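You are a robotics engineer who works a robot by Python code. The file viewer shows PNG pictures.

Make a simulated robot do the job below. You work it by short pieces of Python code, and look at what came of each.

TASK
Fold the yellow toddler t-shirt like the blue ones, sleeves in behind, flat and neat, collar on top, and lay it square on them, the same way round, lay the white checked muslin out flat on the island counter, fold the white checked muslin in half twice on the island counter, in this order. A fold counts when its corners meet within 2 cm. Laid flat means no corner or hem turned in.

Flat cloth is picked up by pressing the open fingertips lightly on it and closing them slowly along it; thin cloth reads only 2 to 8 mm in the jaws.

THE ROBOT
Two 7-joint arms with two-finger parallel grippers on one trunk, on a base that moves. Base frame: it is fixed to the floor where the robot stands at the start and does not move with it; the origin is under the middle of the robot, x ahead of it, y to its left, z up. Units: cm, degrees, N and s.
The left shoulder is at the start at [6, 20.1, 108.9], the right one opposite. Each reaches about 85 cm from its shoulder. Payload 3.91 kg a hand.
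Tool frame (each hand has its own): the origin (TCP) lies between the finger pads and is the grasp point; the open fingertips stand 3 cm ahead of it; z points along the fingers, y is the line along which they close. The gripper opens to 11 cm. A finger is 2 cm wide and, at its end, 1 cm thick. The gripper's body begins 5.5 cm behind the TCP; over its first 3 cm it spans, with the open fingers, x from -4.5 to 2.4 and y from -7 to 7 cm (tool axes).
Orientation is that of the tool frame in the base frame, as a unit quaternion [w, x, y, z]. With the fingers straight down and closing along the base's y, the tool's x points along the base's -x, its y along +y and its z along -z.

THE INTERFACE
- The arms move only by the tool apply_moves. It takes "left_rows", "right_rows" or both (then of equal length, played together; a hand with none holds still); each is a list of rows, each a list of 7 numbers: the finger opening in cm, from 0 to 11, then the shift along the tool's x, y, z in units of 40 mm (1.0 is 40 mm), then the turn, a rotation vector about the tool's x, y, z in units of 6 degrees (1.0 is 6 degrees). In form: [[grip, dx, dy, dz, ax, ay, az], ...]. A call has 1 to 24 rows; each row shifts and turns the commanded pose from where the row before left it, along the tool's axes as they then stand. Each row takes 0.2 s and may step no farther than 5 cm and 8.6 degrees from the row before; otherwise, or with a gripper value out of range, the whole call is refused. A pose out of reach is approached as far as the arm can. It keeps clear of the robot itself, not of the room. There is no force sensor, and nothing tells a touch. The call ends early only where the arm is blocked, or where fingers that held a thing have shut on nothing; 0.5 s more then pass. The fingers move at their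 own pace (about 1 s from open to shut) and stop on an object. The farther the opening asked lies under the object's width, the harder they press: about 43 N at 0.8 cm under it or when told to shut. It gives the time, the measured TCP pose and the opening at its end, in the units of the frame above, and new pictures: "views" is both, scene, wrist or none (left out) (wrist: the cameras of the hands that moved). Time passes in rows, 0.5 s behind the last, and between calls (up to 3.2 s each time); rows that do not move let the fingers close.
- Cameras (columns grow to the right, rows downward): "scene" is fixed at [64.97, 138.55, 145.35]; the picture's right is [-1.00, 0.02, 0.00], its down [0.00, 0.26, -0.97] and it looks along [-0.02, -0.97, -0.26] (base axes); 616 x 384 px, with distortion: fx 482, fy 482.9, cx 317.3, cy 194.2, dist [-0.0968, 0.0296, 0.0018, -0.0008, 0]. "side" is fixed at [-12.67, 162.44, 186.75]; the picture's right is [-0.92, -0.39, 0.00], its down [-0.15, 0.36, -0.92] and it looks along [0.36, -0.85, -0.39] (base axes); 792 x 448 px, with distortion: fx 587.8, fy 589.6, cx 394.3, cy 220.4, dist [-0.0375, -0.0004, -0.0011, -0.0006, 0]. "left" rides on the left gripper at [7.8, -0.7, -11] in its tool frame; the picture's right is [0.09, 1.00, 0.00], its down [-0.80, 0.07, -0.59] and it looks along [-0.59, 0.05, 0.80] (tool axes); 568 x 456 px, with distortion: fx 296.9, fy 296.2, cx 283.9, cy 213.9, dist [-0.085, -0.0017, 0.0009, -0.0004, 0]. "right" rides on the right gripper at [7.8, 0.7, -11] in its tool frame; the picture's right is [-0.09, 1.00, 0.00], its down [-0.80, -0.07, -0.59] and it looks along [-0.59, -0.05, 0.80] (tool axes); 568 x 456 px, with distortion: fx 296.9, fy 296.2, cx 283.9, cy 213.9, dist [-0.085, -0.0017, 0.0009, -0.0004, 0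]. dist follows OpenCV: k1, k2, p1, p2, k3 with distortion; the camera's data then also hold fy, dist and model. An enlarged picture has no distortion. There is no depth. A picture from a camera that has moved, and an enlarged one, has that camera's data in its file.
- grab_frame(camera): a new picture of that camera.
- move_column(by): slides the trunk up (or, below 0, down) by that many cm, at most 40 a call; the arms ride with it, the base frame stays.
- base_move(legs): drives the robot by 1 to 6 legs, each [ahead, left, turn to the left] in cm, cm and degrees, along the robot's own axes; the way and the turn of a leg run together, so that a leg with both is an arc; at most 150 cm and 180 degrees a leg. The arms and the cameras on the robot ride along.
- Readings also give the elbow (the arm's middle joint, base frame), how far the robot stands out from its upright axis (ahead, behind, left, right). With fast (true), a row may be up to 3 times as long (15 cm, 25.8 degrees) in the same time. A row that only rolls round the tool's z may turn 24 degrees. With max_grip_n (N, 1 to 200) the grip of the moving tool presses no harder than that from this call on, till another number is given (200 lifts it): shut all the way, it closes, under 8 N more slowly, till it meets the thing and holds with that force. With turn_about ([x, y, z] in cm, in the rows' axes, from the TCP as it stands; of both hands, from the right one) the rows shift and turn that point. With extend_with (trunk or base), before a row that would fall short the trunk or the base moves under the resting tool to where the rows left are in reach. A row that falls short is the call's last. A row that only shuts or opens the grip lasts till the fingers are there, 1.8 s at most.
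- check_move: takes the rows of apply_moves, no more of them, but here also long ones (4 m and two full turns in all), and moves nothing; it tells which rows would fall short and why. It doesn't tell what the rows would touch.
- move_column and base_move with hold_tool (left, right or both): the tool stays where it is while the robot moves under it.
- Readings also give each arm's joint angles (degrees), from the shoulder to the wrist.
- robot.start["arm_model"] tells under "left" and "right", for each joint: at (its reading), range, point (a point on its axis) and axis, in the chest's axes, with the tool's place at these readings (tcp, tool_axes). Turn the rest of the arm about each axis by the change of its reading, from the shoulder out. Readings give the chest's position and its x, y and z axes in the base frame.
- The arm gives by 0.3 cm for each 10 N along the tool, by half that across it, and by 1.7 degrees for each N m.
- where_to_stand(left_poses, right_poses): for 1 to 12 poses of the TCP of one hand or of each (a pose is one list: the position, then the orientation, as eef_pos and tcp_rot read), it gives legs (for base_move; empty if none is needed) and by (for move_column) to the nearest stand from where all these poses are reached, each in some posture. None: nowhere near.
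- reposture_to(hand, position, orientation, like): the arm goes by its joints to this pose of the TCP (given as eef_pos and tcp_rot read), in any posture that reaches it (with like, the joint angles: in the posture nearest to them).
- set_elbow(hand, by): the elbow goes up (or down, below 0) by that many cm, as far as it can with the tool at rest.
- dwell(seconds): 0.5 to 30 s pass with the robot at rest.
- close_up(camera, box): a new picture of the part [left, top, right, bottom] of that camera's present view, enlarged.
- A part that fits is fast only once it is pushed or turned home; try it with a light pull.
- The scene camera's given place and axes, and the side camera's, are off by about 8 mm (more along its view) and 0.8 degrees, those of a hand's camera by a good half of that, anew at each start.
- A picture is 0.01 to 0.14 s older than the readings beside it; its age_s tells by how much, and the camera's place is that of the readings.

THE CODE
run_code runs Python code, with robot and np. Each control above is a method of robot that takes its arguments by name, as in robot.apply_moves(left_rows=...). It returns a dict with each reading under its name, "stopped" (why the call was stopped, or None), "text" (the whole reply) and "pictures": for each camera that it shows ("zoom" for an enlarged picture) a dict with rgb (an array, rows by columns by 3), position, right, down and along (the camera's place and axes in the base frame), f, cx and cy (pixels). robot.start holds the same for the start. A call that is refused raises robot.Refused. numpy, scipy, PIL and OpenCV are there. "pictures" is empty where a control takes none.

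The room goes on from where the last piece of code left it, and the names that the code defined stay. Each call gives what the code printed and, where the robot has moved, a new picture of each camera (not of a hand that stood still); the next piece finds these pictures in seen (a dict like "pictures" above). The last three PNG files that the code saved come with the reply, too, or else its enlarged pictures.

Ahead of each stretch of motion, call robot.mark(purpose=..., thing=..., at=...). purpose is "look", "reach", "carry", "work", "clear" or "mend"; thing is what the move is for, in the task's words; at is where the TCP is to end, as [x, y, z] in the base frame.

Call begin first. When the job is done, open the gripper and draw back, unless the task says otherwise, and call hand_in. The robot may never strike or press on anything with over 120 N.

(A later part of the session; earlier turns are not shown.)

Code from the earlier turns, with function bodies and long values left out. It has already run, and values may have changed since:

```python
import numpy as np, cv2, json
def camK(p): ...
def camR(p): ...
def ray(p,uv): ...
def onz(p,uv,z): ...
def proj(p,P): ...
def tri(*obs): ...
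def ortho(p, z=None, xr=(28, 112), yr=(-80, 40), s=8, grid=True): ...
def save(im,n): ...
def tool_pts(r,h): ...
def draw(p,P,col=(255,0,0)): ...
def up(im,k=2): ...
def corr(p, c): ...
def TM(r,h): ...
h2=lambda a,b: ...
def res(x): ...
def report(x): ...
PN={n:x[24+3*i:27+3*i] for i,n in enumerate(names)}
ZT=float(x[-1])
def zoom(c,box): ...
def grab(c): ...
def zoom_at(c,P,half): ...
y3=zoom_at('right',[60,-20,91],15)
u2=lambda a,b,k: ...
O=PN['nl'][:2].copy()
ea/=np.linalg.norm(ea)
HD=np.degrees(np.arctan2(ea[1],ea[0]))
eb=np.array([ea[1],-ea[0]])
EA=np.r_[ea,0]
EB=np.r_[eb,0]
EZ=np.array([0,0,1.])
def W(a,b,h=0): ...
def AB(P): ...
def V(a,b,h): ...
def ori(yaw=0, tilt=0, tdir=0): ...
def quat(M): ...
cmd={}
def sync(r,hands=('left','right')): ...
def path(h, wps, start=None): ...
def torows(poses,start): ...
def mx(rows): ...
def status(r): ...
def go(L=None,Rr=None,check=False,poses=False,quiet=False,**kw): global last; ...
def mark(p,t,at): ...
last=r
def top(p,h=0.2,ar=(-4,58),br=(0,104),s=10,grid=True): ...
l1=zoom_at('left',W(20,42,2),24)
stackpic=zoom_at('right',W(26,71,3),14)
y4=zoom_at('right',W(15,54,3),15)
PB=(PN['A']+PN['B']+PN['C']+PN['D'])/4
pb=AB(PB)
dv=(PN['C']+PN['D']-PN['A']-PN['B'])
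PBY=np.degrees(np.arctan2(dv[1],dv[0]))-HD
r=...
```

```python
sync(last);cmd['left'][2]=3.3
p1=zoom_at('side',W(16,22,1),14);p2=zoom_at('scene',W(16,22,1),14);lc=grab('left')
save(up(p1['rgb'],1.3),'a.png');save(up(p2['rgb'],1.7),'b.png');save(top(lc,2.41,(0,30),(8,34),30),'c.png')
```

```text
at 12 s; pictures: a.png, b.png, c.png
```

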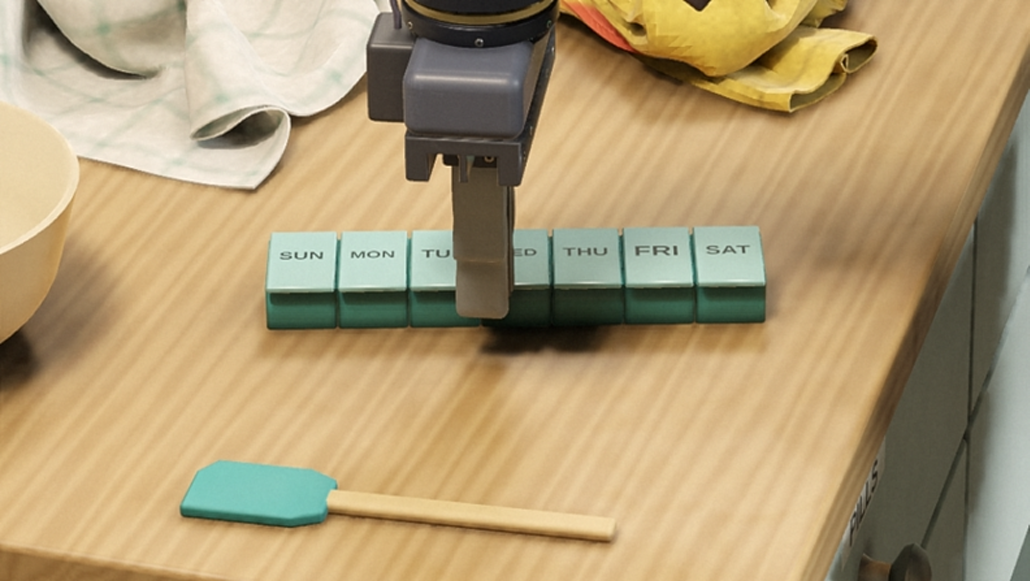

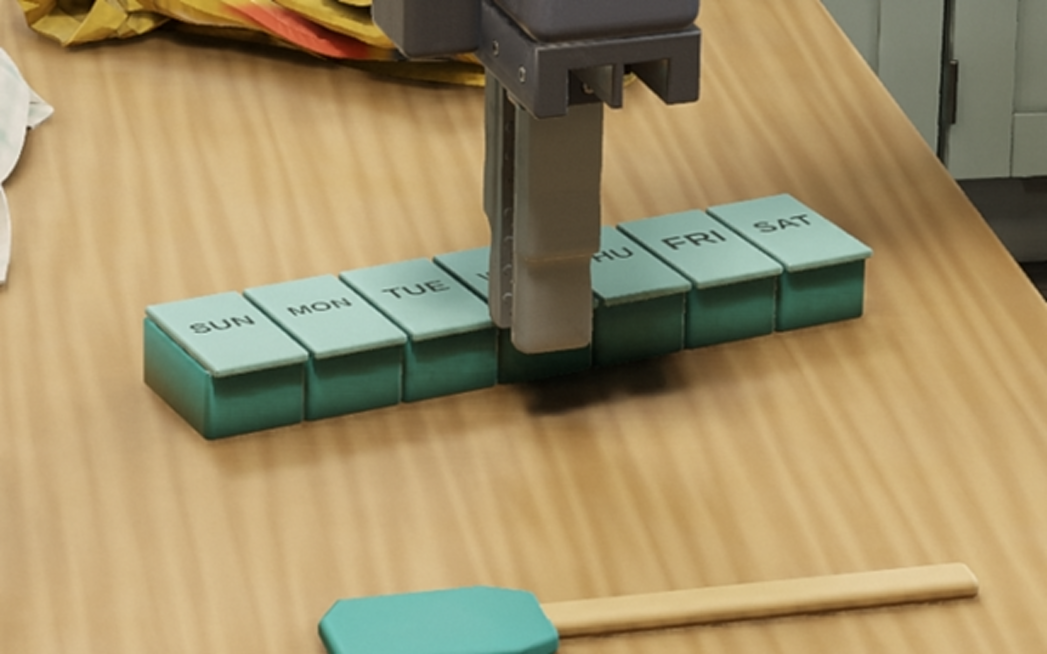

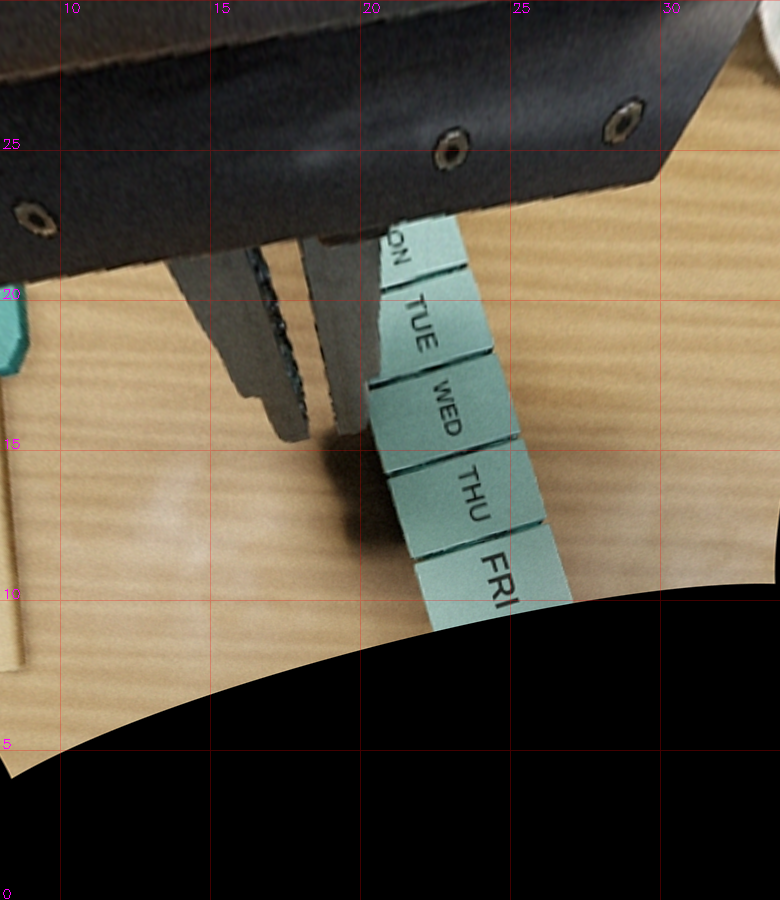

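```python
def dirv(y): t=np.radians(y);return np.cos(t)*EA-np.sin(t)*EB     # unit vector at bearing y (ccw from away)
def rightv(y): t=np.radians(y);return np.sin(t)*EA+np.cos(t)*EB
c0=W(16.3,22.8);c1_=W(16.4,16.0)
mark('mend','pill box',c1_+rightv(6)*3.45+EZ*3.6)
r=go(L=[(2,W(16.6,20.5,7.5),ori(14),0),(3,c0+rightv(17)*4.6+EZ*7,ori(17),0),(3,c0+rightv(17)*4.6+EZ*3.6,None,0),(2,c0+rightv(17)*3.3+EZ*3.6,None,0),(8,c1_+rightv(6)*3.45+EZ*3.6,ori(6),0)])
```

```text
left ab [16.82 19.42  3.6 ] err [ 0.06 -0.01  0.  ] ang 0.2 w 0.0 q [-4, 32, -11, 107, -22, 42, 17] elb [-4. 15. 47.]
right ab [10.09 67.99 35.99] err [0. 0. 0.] ang 0.0 w 11.02 q [2, 3, 20, 84, -20, 99, 16] elb [-20.  76.  52.]
t 16.1 stopped None chest z 108.85
at 16 s; pictures: scene, left, side
```

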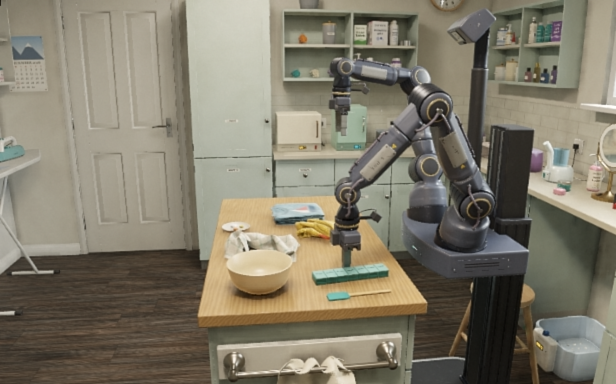

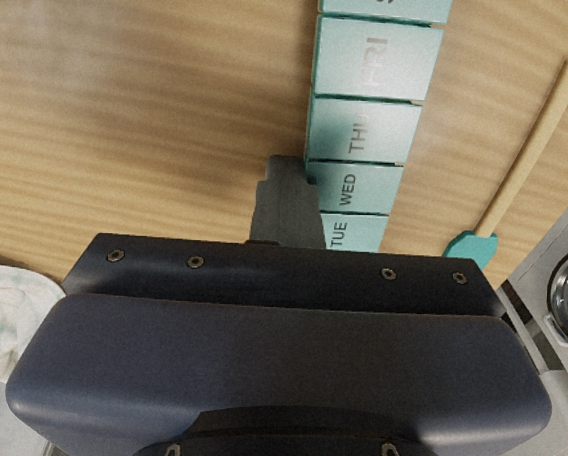

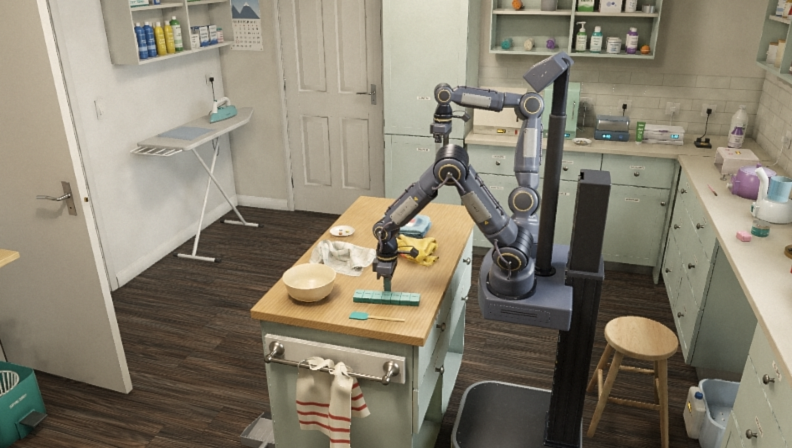

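```python
mark('reach','white checked muslin',W(28.6,43.7,2.95))
r=go(L=[(2,W(16.5,20.5,7),None,0),(8,W(6,24,24),ori(0),5)],Rr=[(11,W(28.6,43.7,9),ori(-35),4.5),(4,W(28.6,43.7,3.6),None,4.5),(2,W(28.6,43.7,2.95),None,4.5)],max_grip_n=200)
```

```text
Traceback (most recent call last):
  File "code22", line 3, in <module>
    r=go(L=[(2,W(16.5,20.5,7),None,0),(8,W(6,24,24),ori(0),5)],Rr=[(11,W(28.6,43.7,9),ori(-35),4.5),(4,W(28.6,43.7,3.6),None,4.5),(2,W(28.6,43.7,2.95),None,4.5)],max_grip_n=200)
  File "code12", line 62, in go
    elif m[0]>lim[0] or m[1]>lim[1]: raise ValueError(('step too long',h,m))
                                     ^^^^^^^^^^^^^^^^^^^^^^^^^^^^^^^^^^^^^^^
ValueError: ('step too long', 'right', (5.28, 3.16))
at 16 s; pictures: none, as the robot has not moved
```

```python
r=go(L=[(2,W(16.5,20.5,7),None,0),(8,W(6,24,24),ori(0),5)],Rr=[(13,W(28.6,43.7,9),ori(-35),4.5),(4,W(28.6,43.7,3.6),None,4.5),(2,W(28.6,43.7,2.95),None,4.5)],max_grip_n=200)
p1=zoom_at('side',W(29,43,1),8);save(p1['rgb'],'a.png')
p2=zoom('right',[190,100,390,260]);save(p2['rgb'],'b.png')
```

```text
left ab [ 5.97 23.92 24.01] err [-0.03 -0.08  0.01] ang 0.1 w 4.96 q [-19, -1, -3, 111, -20, 77, 22] elb [-22.  12.  52.]
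right ab [28.6  43.67  3.38] err [ 0.   -0.03  0.43] ang 0.0 w 4.52 q [-17, 63, 12, 66, -32, 64, 75] elb [ 7. 62. 38.]
t 20.1 stopped None chest z 108.91
at 20 s; pictures: scene, right, left, side, a.png, b.png
```

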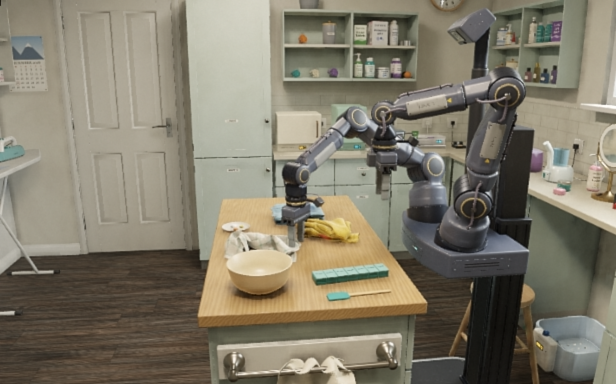

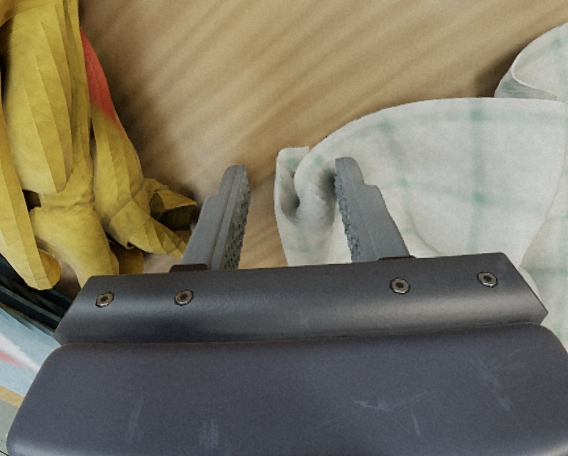

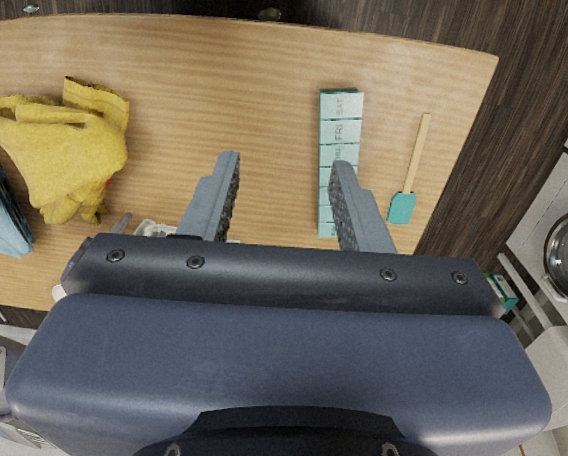

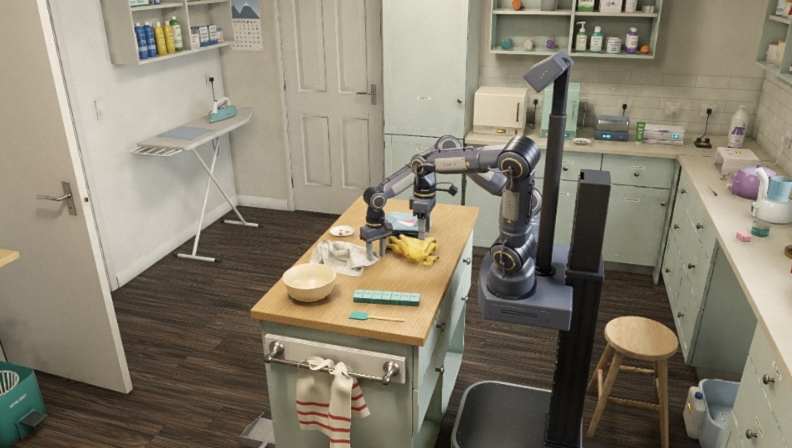

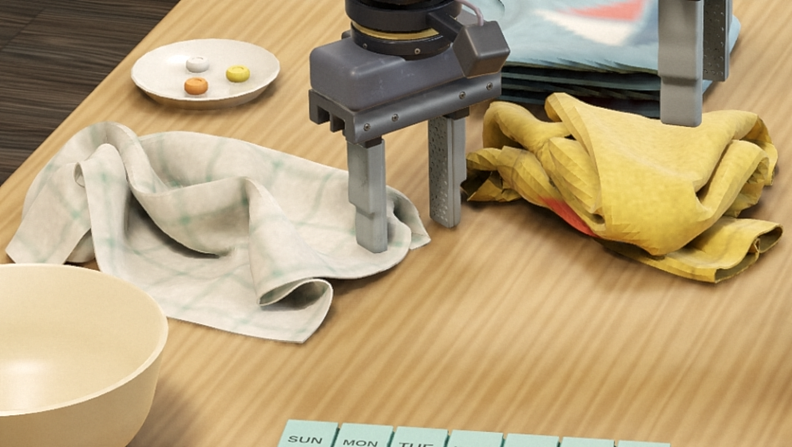

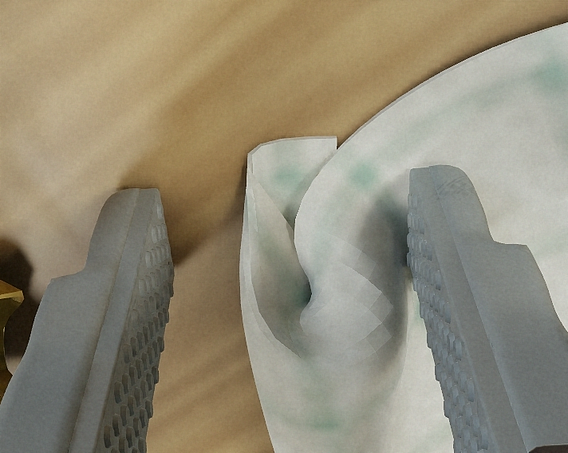

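```python
r=go(Rr=[(2,W(28.6,43.7,3.28),None,3.4),(5,None,None,0),(2,None,None,0)])
mark('carry','white checked muslin',W(8,91,5))
wp=[(4,W(31,42.5,14),ori(-28,10,0),0),(8,W(34,43,40),ori(-5,55,0),0),(3,W(34,47,47),ori(0,70,0),0)]
go(Rr=wp+[(12,W(36,91,47),ori(-20,70,-20),0)],check=True)
r=go(Rr=wp)
```

```text
left ab [ 6.02 23.91 23.99] err [ 0.02 -0.09 -0.01] ang 0.1 w 4.96 q [-19, -1, -3, 111, -20, 77, 22] elb [-22.  12.  52.]
right ab [28.62 43.67  3.47] err [ 0.02 -0.03  0.19] ang 0.5 w 0.61 q [-17, 62, 11, 67, -32, 64, 76] elb [ 7. 62. 38.]
t 27.7 stopped None chest z 108.89
right 27 rows, max step (5.09, 6.28)
every row is in reach
left ab [ 6.02 23.92 23.99] err [ 0.02 -0.08 -0.01] ang 0.1 w 4.96 q [-19, -1, -3, 111, -20, 77, 22] elb [-22.  12.  52.]
right ab [33.84 47.05 47.09] err [-0.16  0.05  0.09] ang 0.1 w 0.31 q [-35, 26, 5, 72, -74, 46, 62] elb [-9. 67. 52.]
t 32.1 stopped None chest z 108.88
at 32 s; pictures: scene, right, side
```

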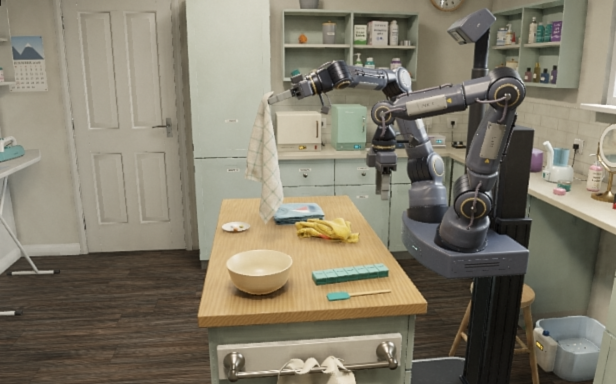

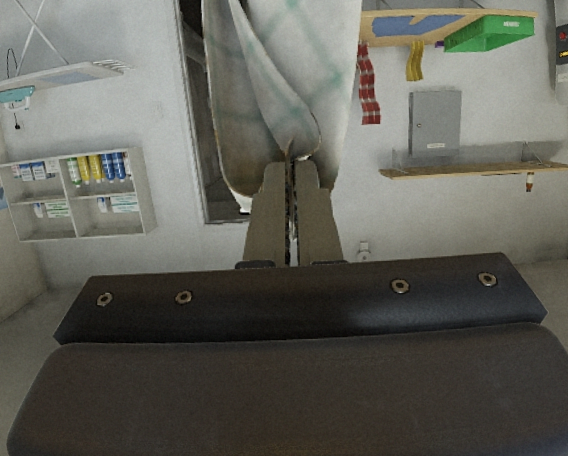

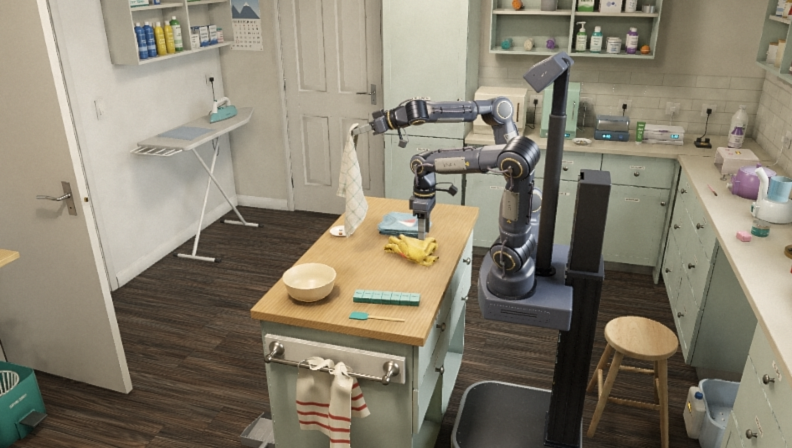

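```python
p1=zoom('side',[240,110,480,246]);p2=zoom('scene',[160,85,384,225])
save(up(p1['rgb'],1.5),'a.png');save(up(p2['rgb'],2),'b.png')
```

```text
at 36 s; pictures: a.png, b.png
```

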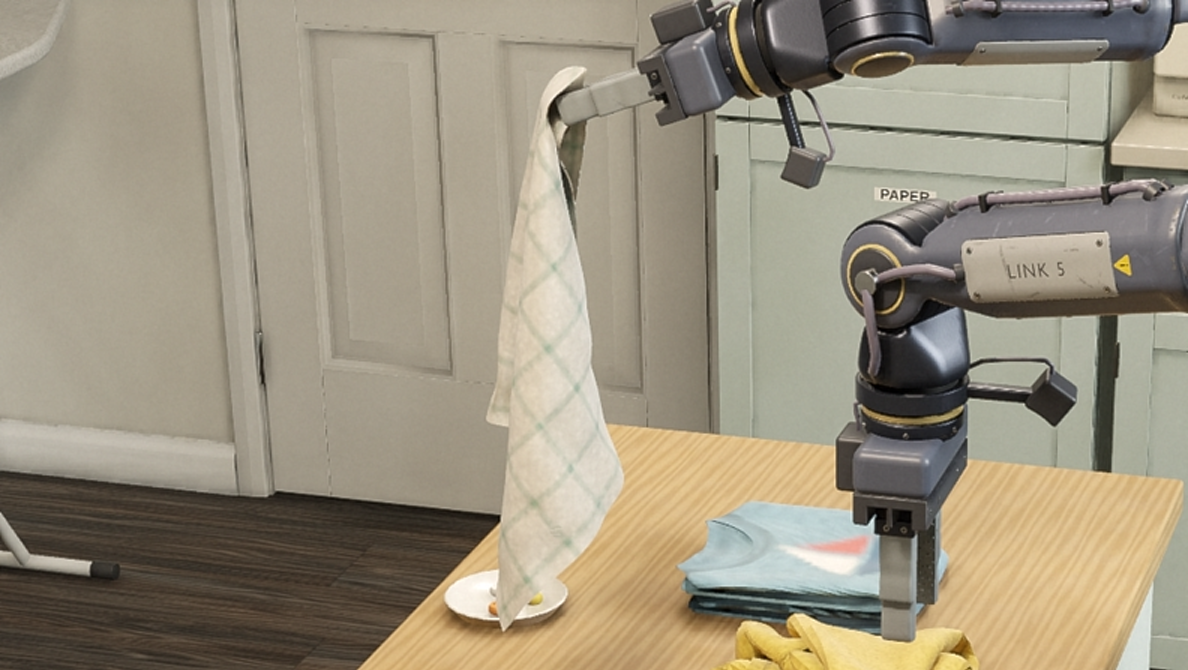

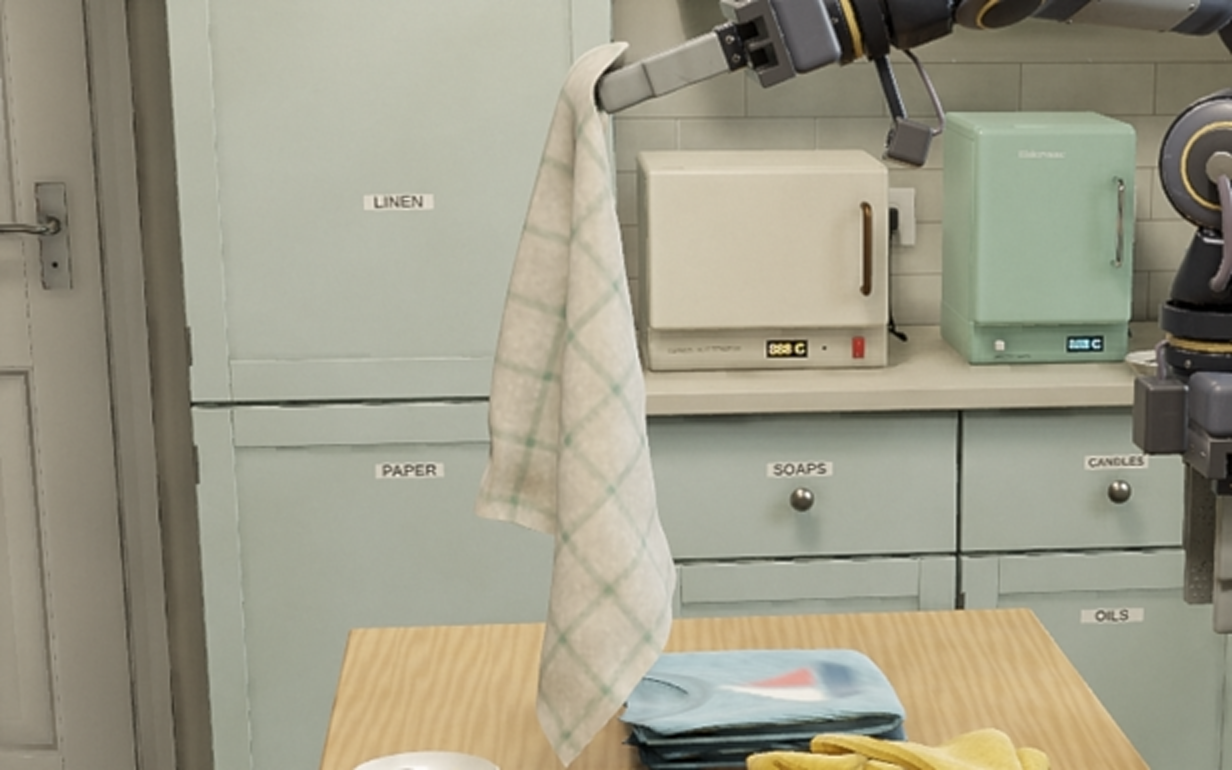

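```python
for a,b in [((504,630),(566,766)),((487,420),(477,514)),((586,69),(628,44))]:
    X,e=tri((p1,u2(*a,1.5)),(p2,u2(*b,2)));print(AB(X),e)
```

```text
[39.71 38.6   9.31] [0.09, 0.09]
[44.33 48.35 21.71] [0.11, 0.11]
[35.03 46.83 48.99] [0.0, 0.0]
at 36 s; pictures: none, as the robot has not moved
```

```python
mark('carry','white checked muslin',W(7,92.5,4.5))
wp=[(14,W(36,93,46),ori(-10,70,-10),0),(5,W(33,93,33),ori(-10,55,-10),0),(7,W(19,92.8,15),ori(-5,20,0),0),(6,W(7,92.5,4.5),ori(0,0,0),0)]
go(Rr=wp,check=True)
r=go(Rr=wp)
p1=zoom_at('side',W(22,90,1),24);save(up(p1['rgb'],1.3),'a.png')
```

```text
right 32 rows, max step (4.9, 5.08)
every row is in reach
left ab [ 6.03 24.01 24.  ] err [0.03 0.01 0.  ] ang 0.1 w 4.96 q [-19, -1, -3, 111, -20, 76, 22] elb [-22.  12.  52.]
right ab [ 6.94 92.58  4.68] err [-0.06  0.08  0.18] ang 0.3 w 0.31 q [41, 20, 0, 104, -22, 45, -26] elb [-13.  83.  47.]
t 44.7 stopped None chest z 108.91
at 45 s; pictures: scene, right, side, a.png
```

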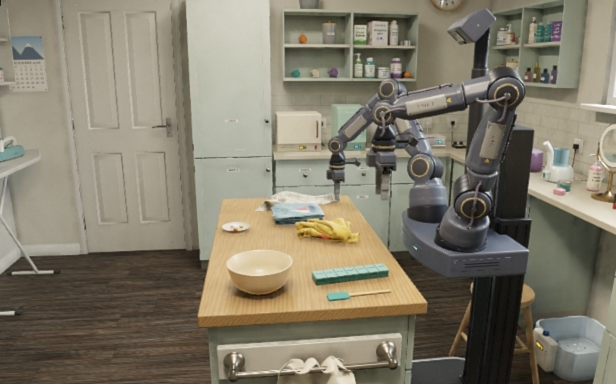

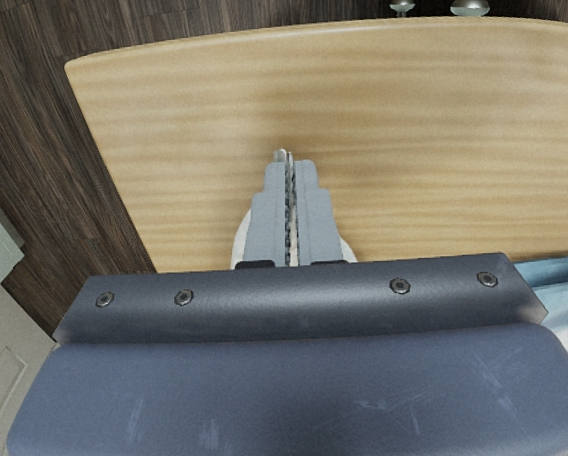

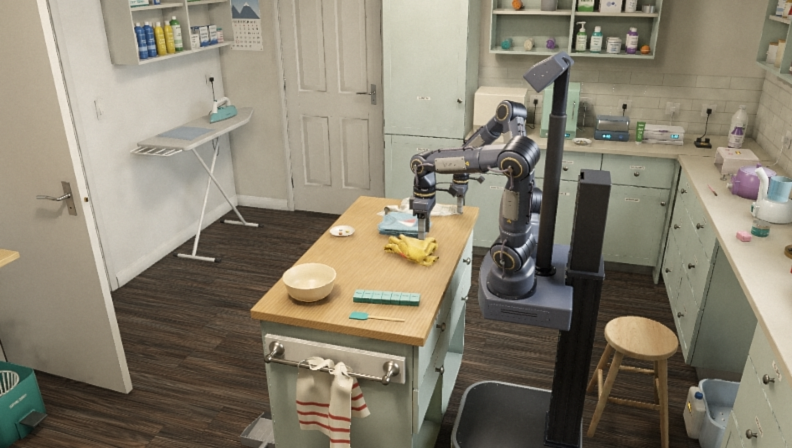

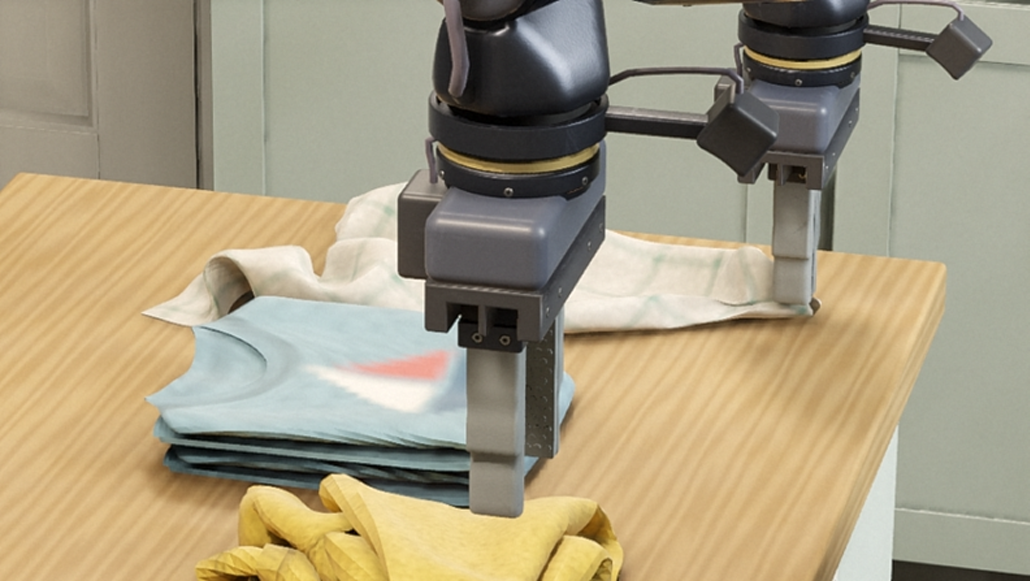

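```python
mark('clear','white checked muslin',W(7,92.5,10))
r=go(Rr=[(3,None,None,3.5),(3,W(6,92.5,11),ori(5),4)],quiet=True)
mark('reach','yellow toddler t-shirt',W(8.3,57.3,11))
r=go(L=[(13,W(8.0,57.3,11),ori(-88),3.8)],Rr=[(13,W(10,86,24),ori(75),5)])
```

```text
left ab [ 7.9  57.25 10.89] err [-0.1  -0.05 -0.11] ang 0.3 w 3.94 q [-37, 49, 18, 91, -30, 62, -17] elb [-1. 31. 46.]
right ab [ 9.87 86.07 24.04] err [-0.13  0.07  0.04] ang 0.2 w 4.93 q [33, 4, 14, 92, -20, 78, -91] elb [-20.  77.  51.]
t 51.4 stopped None chest z 108.91
at 51 s; pictures: scene, right, left, side
```

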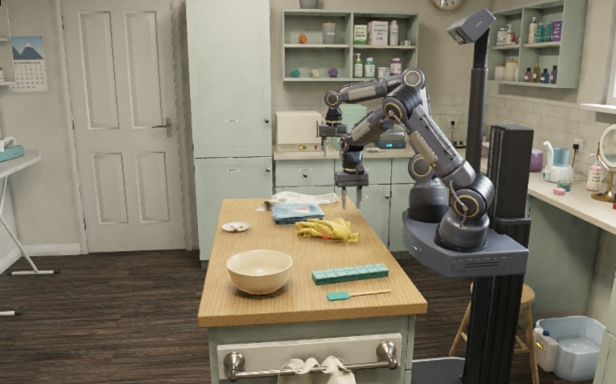

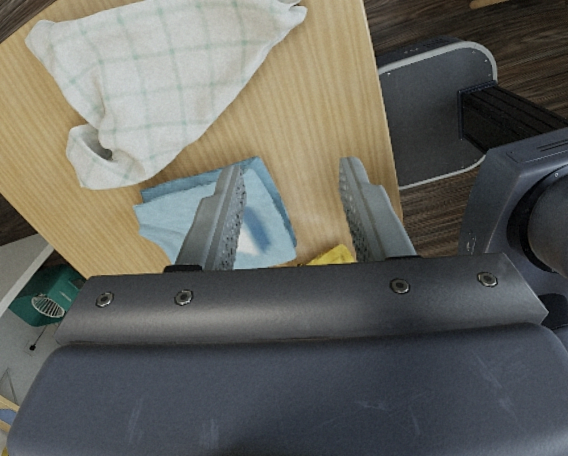

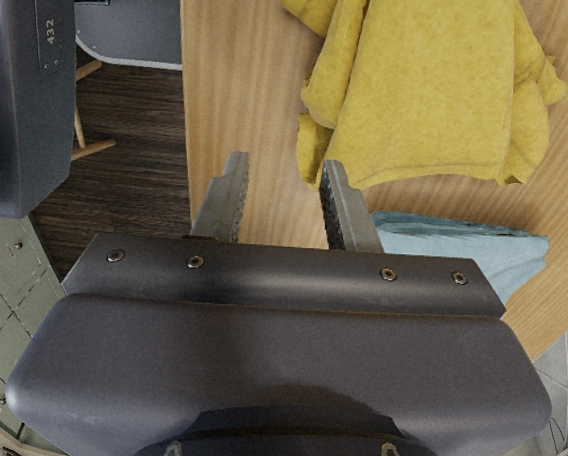

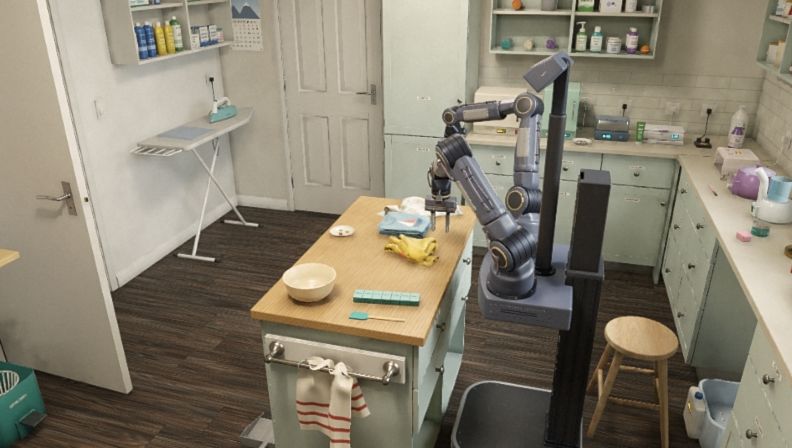

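```python
l2=zoom('left',[250,60,410,220]);rc=grab('right');mus_view=rc
save(up(l2['rgb'],2),'a.png');save(top(rc,1,(0,50),(70,106),18),'b.png')
print(l2['rgb'].shape)
```

```text
(453, 568, 3)
at 51 s; pictures: a.png, b.png
```

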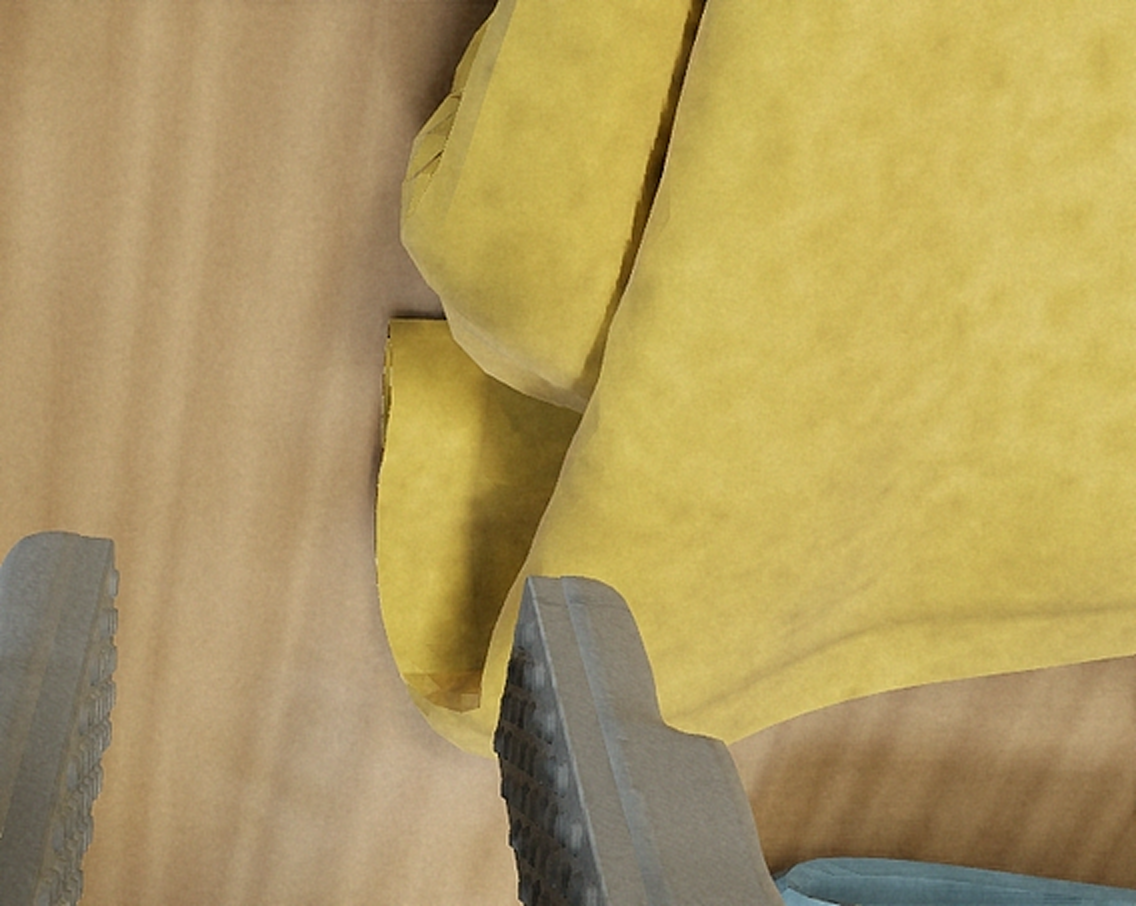

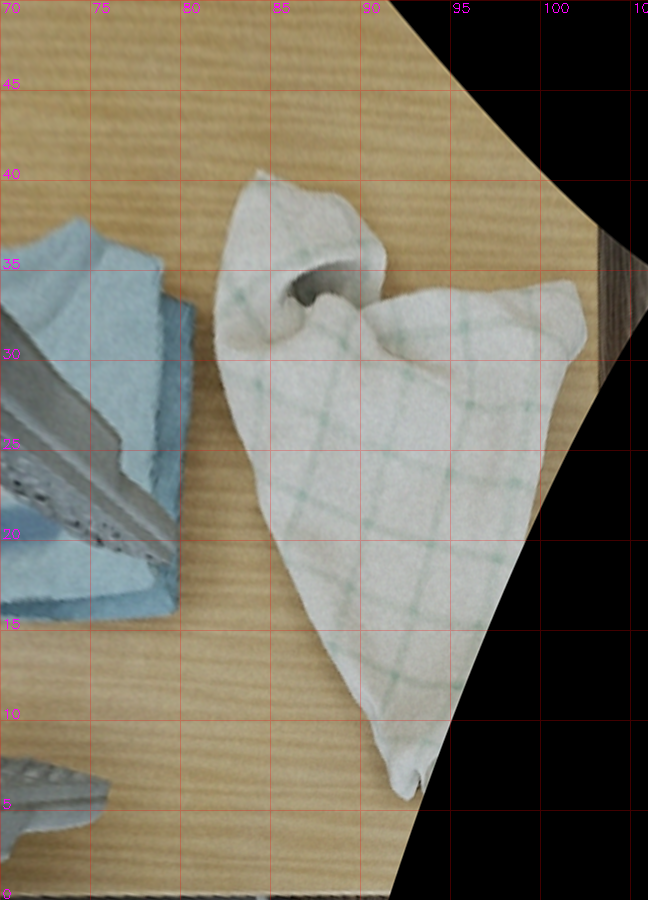

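```python
X,e=tri((l2,u2(390,319,2)),(y4,u2(453,219,2)),(y3,u2(349,135,2)));print(AB(X),e)
X,e=tri((l2,u2(480,708,2)),(y4,u2(252,295,2)));print(AB(X),e)
for h in (1,2,3,4,5): print(h,[AB(onz(l2,u2(*uv,2),ZT+h))[:2].tolist() for uv in [(378,520),(560,460),(480,372),(402,235)]],[AB(onz(y4,u2(*uv,2),ZT+h))[:2].tolist() for uv in [(370,236),(370,335),(450,270)]])
```

```text
[ 8.74 56.1   0.53] [0.17, 0.05, 0.12]
[10.38 61.29  1.78] [0.61, 0.61]
1 [[9.11, 58.9], [11.49, 57.68], [10.14, 56.61], [8.8, 54.99]] [[8.83, 58.25], [11.13, 58.12], [9.79, 56.16]]
2 [[9.01, 58.46], [11.27, 57.3], [9.99, 56.27], [8.72, 54.73]] [[8.69, 58.46], [10.94, 58.33], [9.63, 56.42]]
3 [[8.91, 58.02], [11.06, 56.91], [9.84, 55.94], [8.63, 54.47]] [[8.55, 58.67], [10.75, 58.54], [9.47, 56.67]]
4 [[8.81, 57.58], [10.85, 56.53], [9.69, 55.6], [8.54, 54.21]] [[8.41, 58.88], [10.56, 58.75], [9.31, 56.92]]
5 [[8.71, 57.13], [10.64, 56.14], [9.54, 55.27], [8.46, 53.96]] [[8.27, 59.08], [10.37, 58.97], [9.15, 57.18]]
at 51 s; pictures: none, as the robot has not moved
```

```python
mark('reach','yellow toddler t-shirt',W(9.2,57.7,3.3))
r=go(L=[(4,W(7.7,57.8,5.2),ori(-88),3.6),(2,W(9.2,57.7,4.6),None,3.6),(3,W(9.2,57.7,3.3),None,3.6)])
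l3=zoom('left',[200,90,380,250]);save(l3['rgb'],'a.png')
r=go(L=[(7,None,None,0),(2,None,None,0)])
l3=zoom('left',[200,90,380,250]);save(l3['rgb'],'b.png')
```

```text
left ab [ 9.1  57.67  3.56] err [-0.1  -0.03  0.26] ang 0.4 w 3.64 q [-37, 58, 15, 91, -34, 53, -16] elb [ 1. 34. 43.]
right ab [ 9.84 86.06 24.06] err [-0.16  0.06  0.06] ang 0.2 w 4.93 q [33, 4, 14, 92, -20, 78, -91] elb [-20.  77.  51.]
t 53.5 stopped None chest z 108.93
left ab [ 9.19 57.72  3.55] err [-0.01  0.02  0.25] ang 0.5 w 0.17 q [-37, 57, 14, 92, -34, 52, -16] elb [ 1. 34. 43.]
right ab [ 9.88 86.06 24.06] err [-0.12  0.06  0.06] ang 0.2 w 4.93 q [33, 4, 14, 92, -21, 78, -91] elb [-20.  77.  51.]
t 56.7 stopped None chest z 108.91
at 57 s; pictures: scene, left, side, a.png, b.png
```

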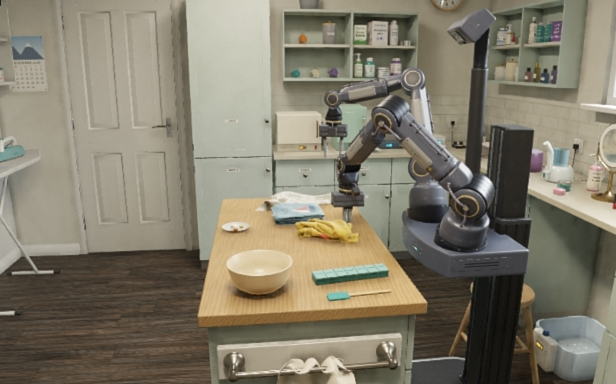

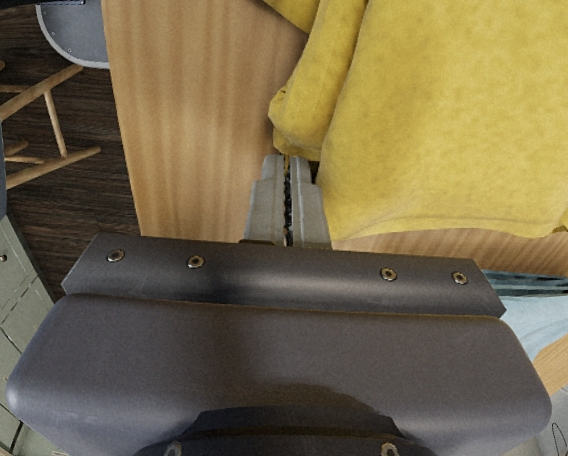

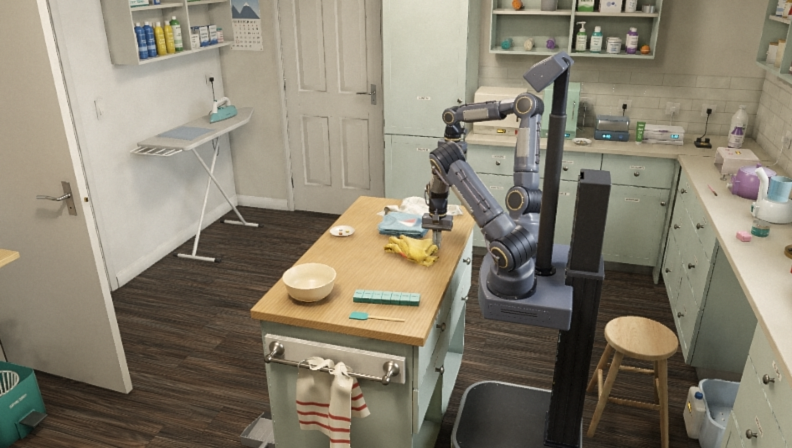

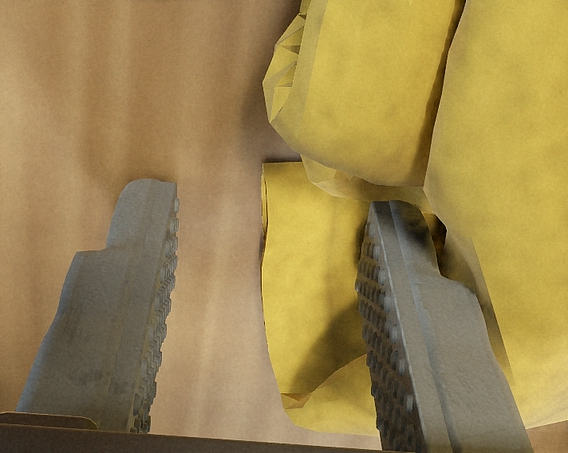

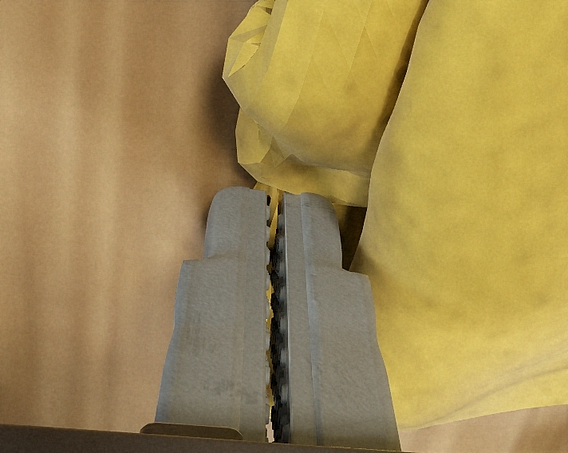

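```python
mark('work','yellow toddler t-shirt',W(16,43,54))
wp=[(3,W(6.5,58,7),None,0),(4,W(8,55,18),ori(-88,8,-90),0),(6,W(14,48,38),ori(-88,40,-90),0),(6,W(16,43,54),ori(-88,65,-90),0)]
go(L=wp,check=True)
r=go(L=wp[:2])
if r['left_gripper_width']>0.08: r=go(L=wp[2:])
```

```text
left 19 rows, max step (3.91, 5.33)
every row is in reach
left ab [ 7.97 54.96 17.94] err [-0.03 -0.04 -0.06] ang 0.2 w 0.17 q [-32, 38, 23, 94, -24, 63, -23] elb [-4. 25. 49.]
right ab [ 9.9  86.06 24.09] err [-0.1   0.06  0.09] ang 0.2 w 4.93 q [33, 4, 14, 92, -20, 78, -91] elb [-20.  77.  51.]
t 58.5 stopped None chest z 108.9
left ab [15.97 42.97 53.99] err [-0.03 -0.03 -0.01] ang 0.2 w 0.17 q [4, 20, 40, 59, 24, 80, -55] elb [-10.  13.  50.]
right ab [ 9.89 86.   24.11] err [-0.11  0.    0.11] ang 0.2 w 4.93 q [33, 4, 14, 92, -20, 78, -91] elb [-20.  77.  51.]
t 61.5 stopped None chest z 108.91
at 62 s; pictures: scene, left, side
```

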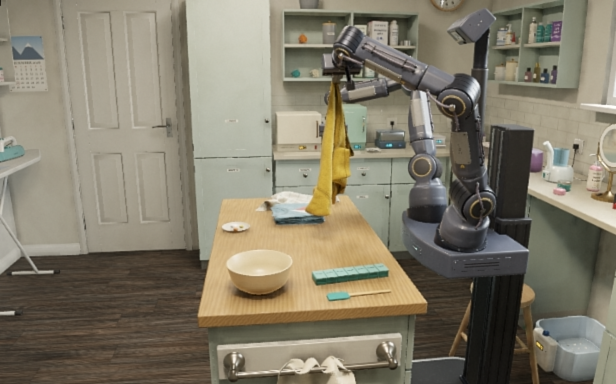

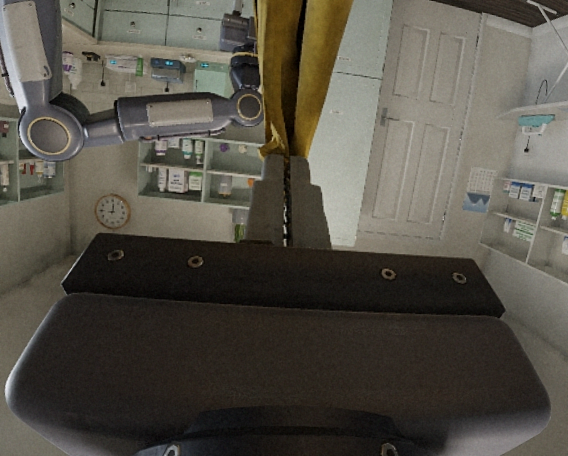

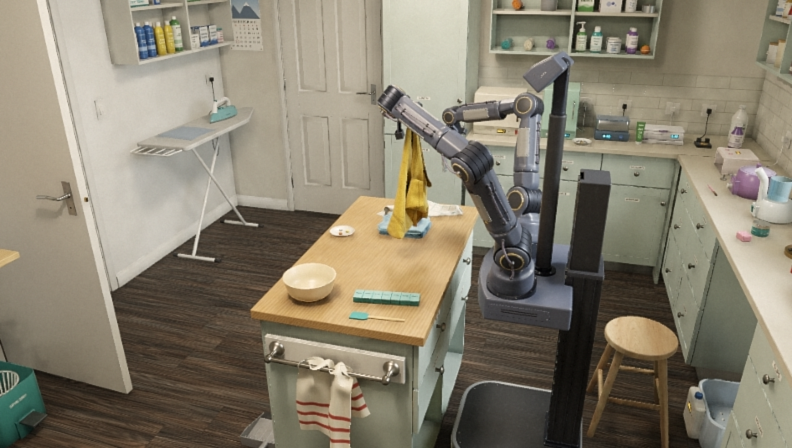

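```python
p1=zoom('side',[320,125,520,240]);p2=zoom('scene',[225,75,455,220])
save(up(p1['rgb'],1.6),'a.png');save(up(p2['rgb'],2),'b.png')
rc=grab('right');lc=grab('left');save(np.hstack([rc['rgb'],lc['rgb']]),'c.png')
```

```text
at 66 s; pictures: a.png, b.png, c.png
```

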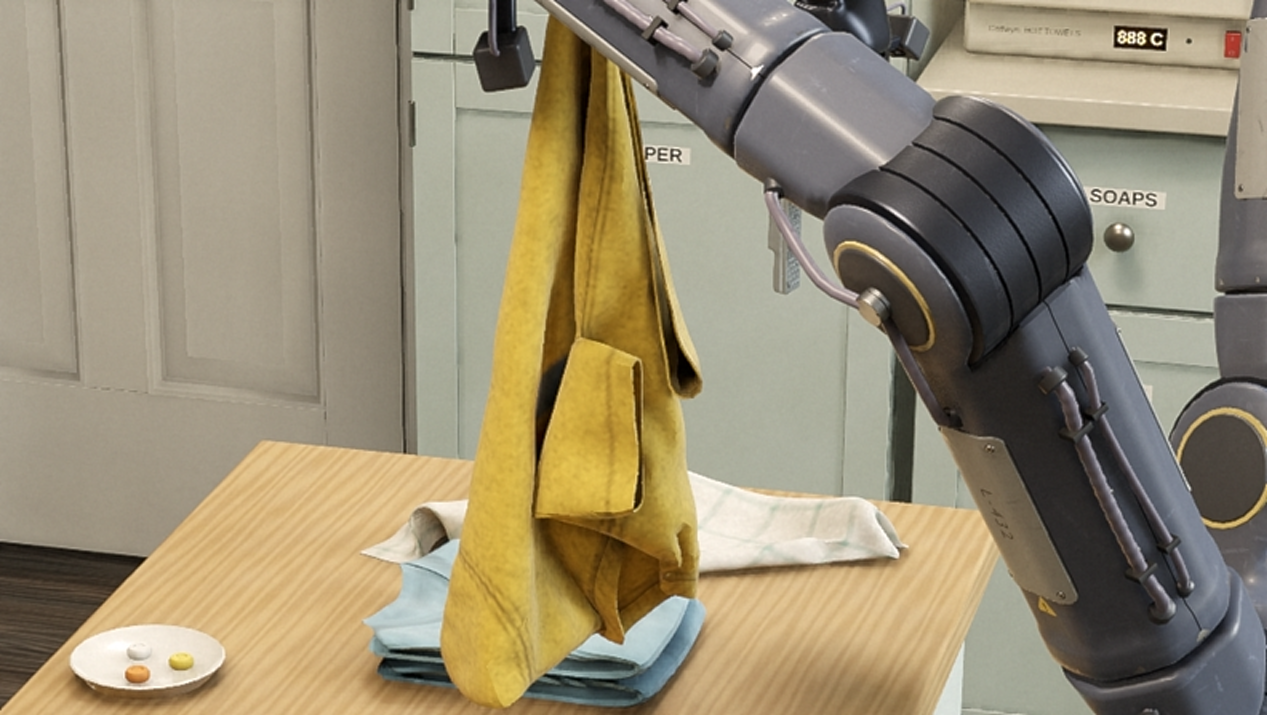

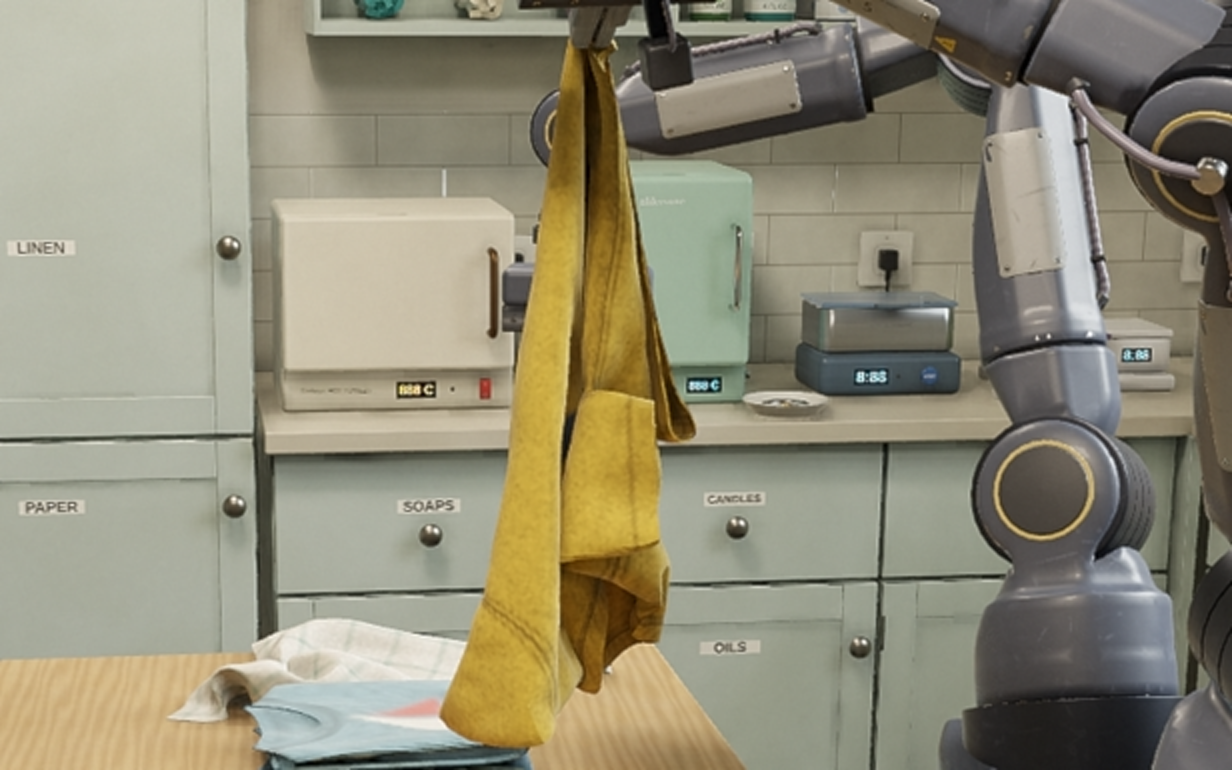

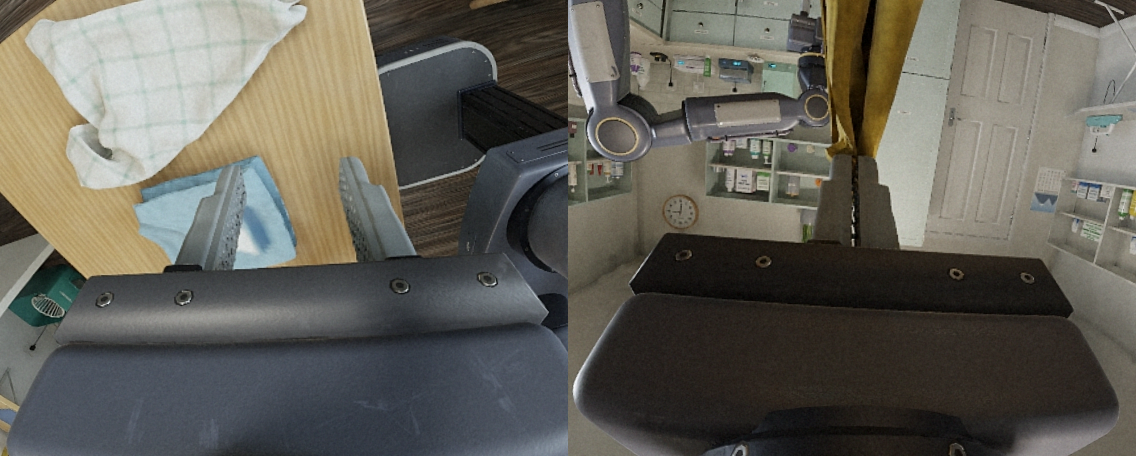

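```python
for n,a,b in [('H1',(701,390),(694,434)),('H1in',(678,393),(663,441)),('pit',(578,338),(592,391)),('cuff1',(641,358),(654,400)),('cuff2',(634,513),(657,542)),('sh',(536,516),(562,562)),('neck',(620,643),(594,693)),('low',(505,707),(545,744))]:
    X,e=tri((p1,u2(*a,1.6)),(p2,u2(*b,2)));print(n,AB(X),e)
```

```text
H1 [ 9.14 46.09 28.68] [0.03, 0.03]
H1in [10.76 47.39 27.96] [0.05, 0.05]
pit [15.73 44.6  31.65] [0.02, 0.02]
cuff1 [12.04 43.96 31.1 ] [0.07, 0.07]
cuff2 [11.98 42.43 22.67] [0.1, 0.1]
sh [17.7  43.07 21.53] [0.01, 0.01]
neck [14.49 49.64 11.32] [0.02, 0.02]
low [18.95 40.95 10.68] [0.05, 0.05]
at 66 s; pictures: none, as the robot has not moved
```

```python
mark('reach','yellow toddler t-shirt',W(7,59,29.5))
wp=[(6,W(9,76,27),ori(82,40,82),5),(6,W(7,59,29.5),ori(80,80,80),5)]
go(Rr=wp,check=True)
r=go(Rr=wp)
r2=zoom('right',[170,10,410,200]);save(up(r2['rgb'],2),'a.png')
```

```text
right 12 rows, max step (3.87, 6.76)
every row is in reach
left ab [16.05 42.91 53.96] err [ 0.05 -0.09 -0.04] ang 0.2 w 0.17 q [4, 20, 40, 59, 24, 80, -55] elb [-10.  12.  50.]
right ab [ 6.97 58.99 29.64] err [-0.03 -0.01  0.14] ang 0.2 w 4.93 q [33, 0, 14, 122, 60, 81, -126] elb [-22.  76.  52.]
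t 69.6 stopped None chest z 108.91
at 70 s; pictures: scene, right, side, a.png
```

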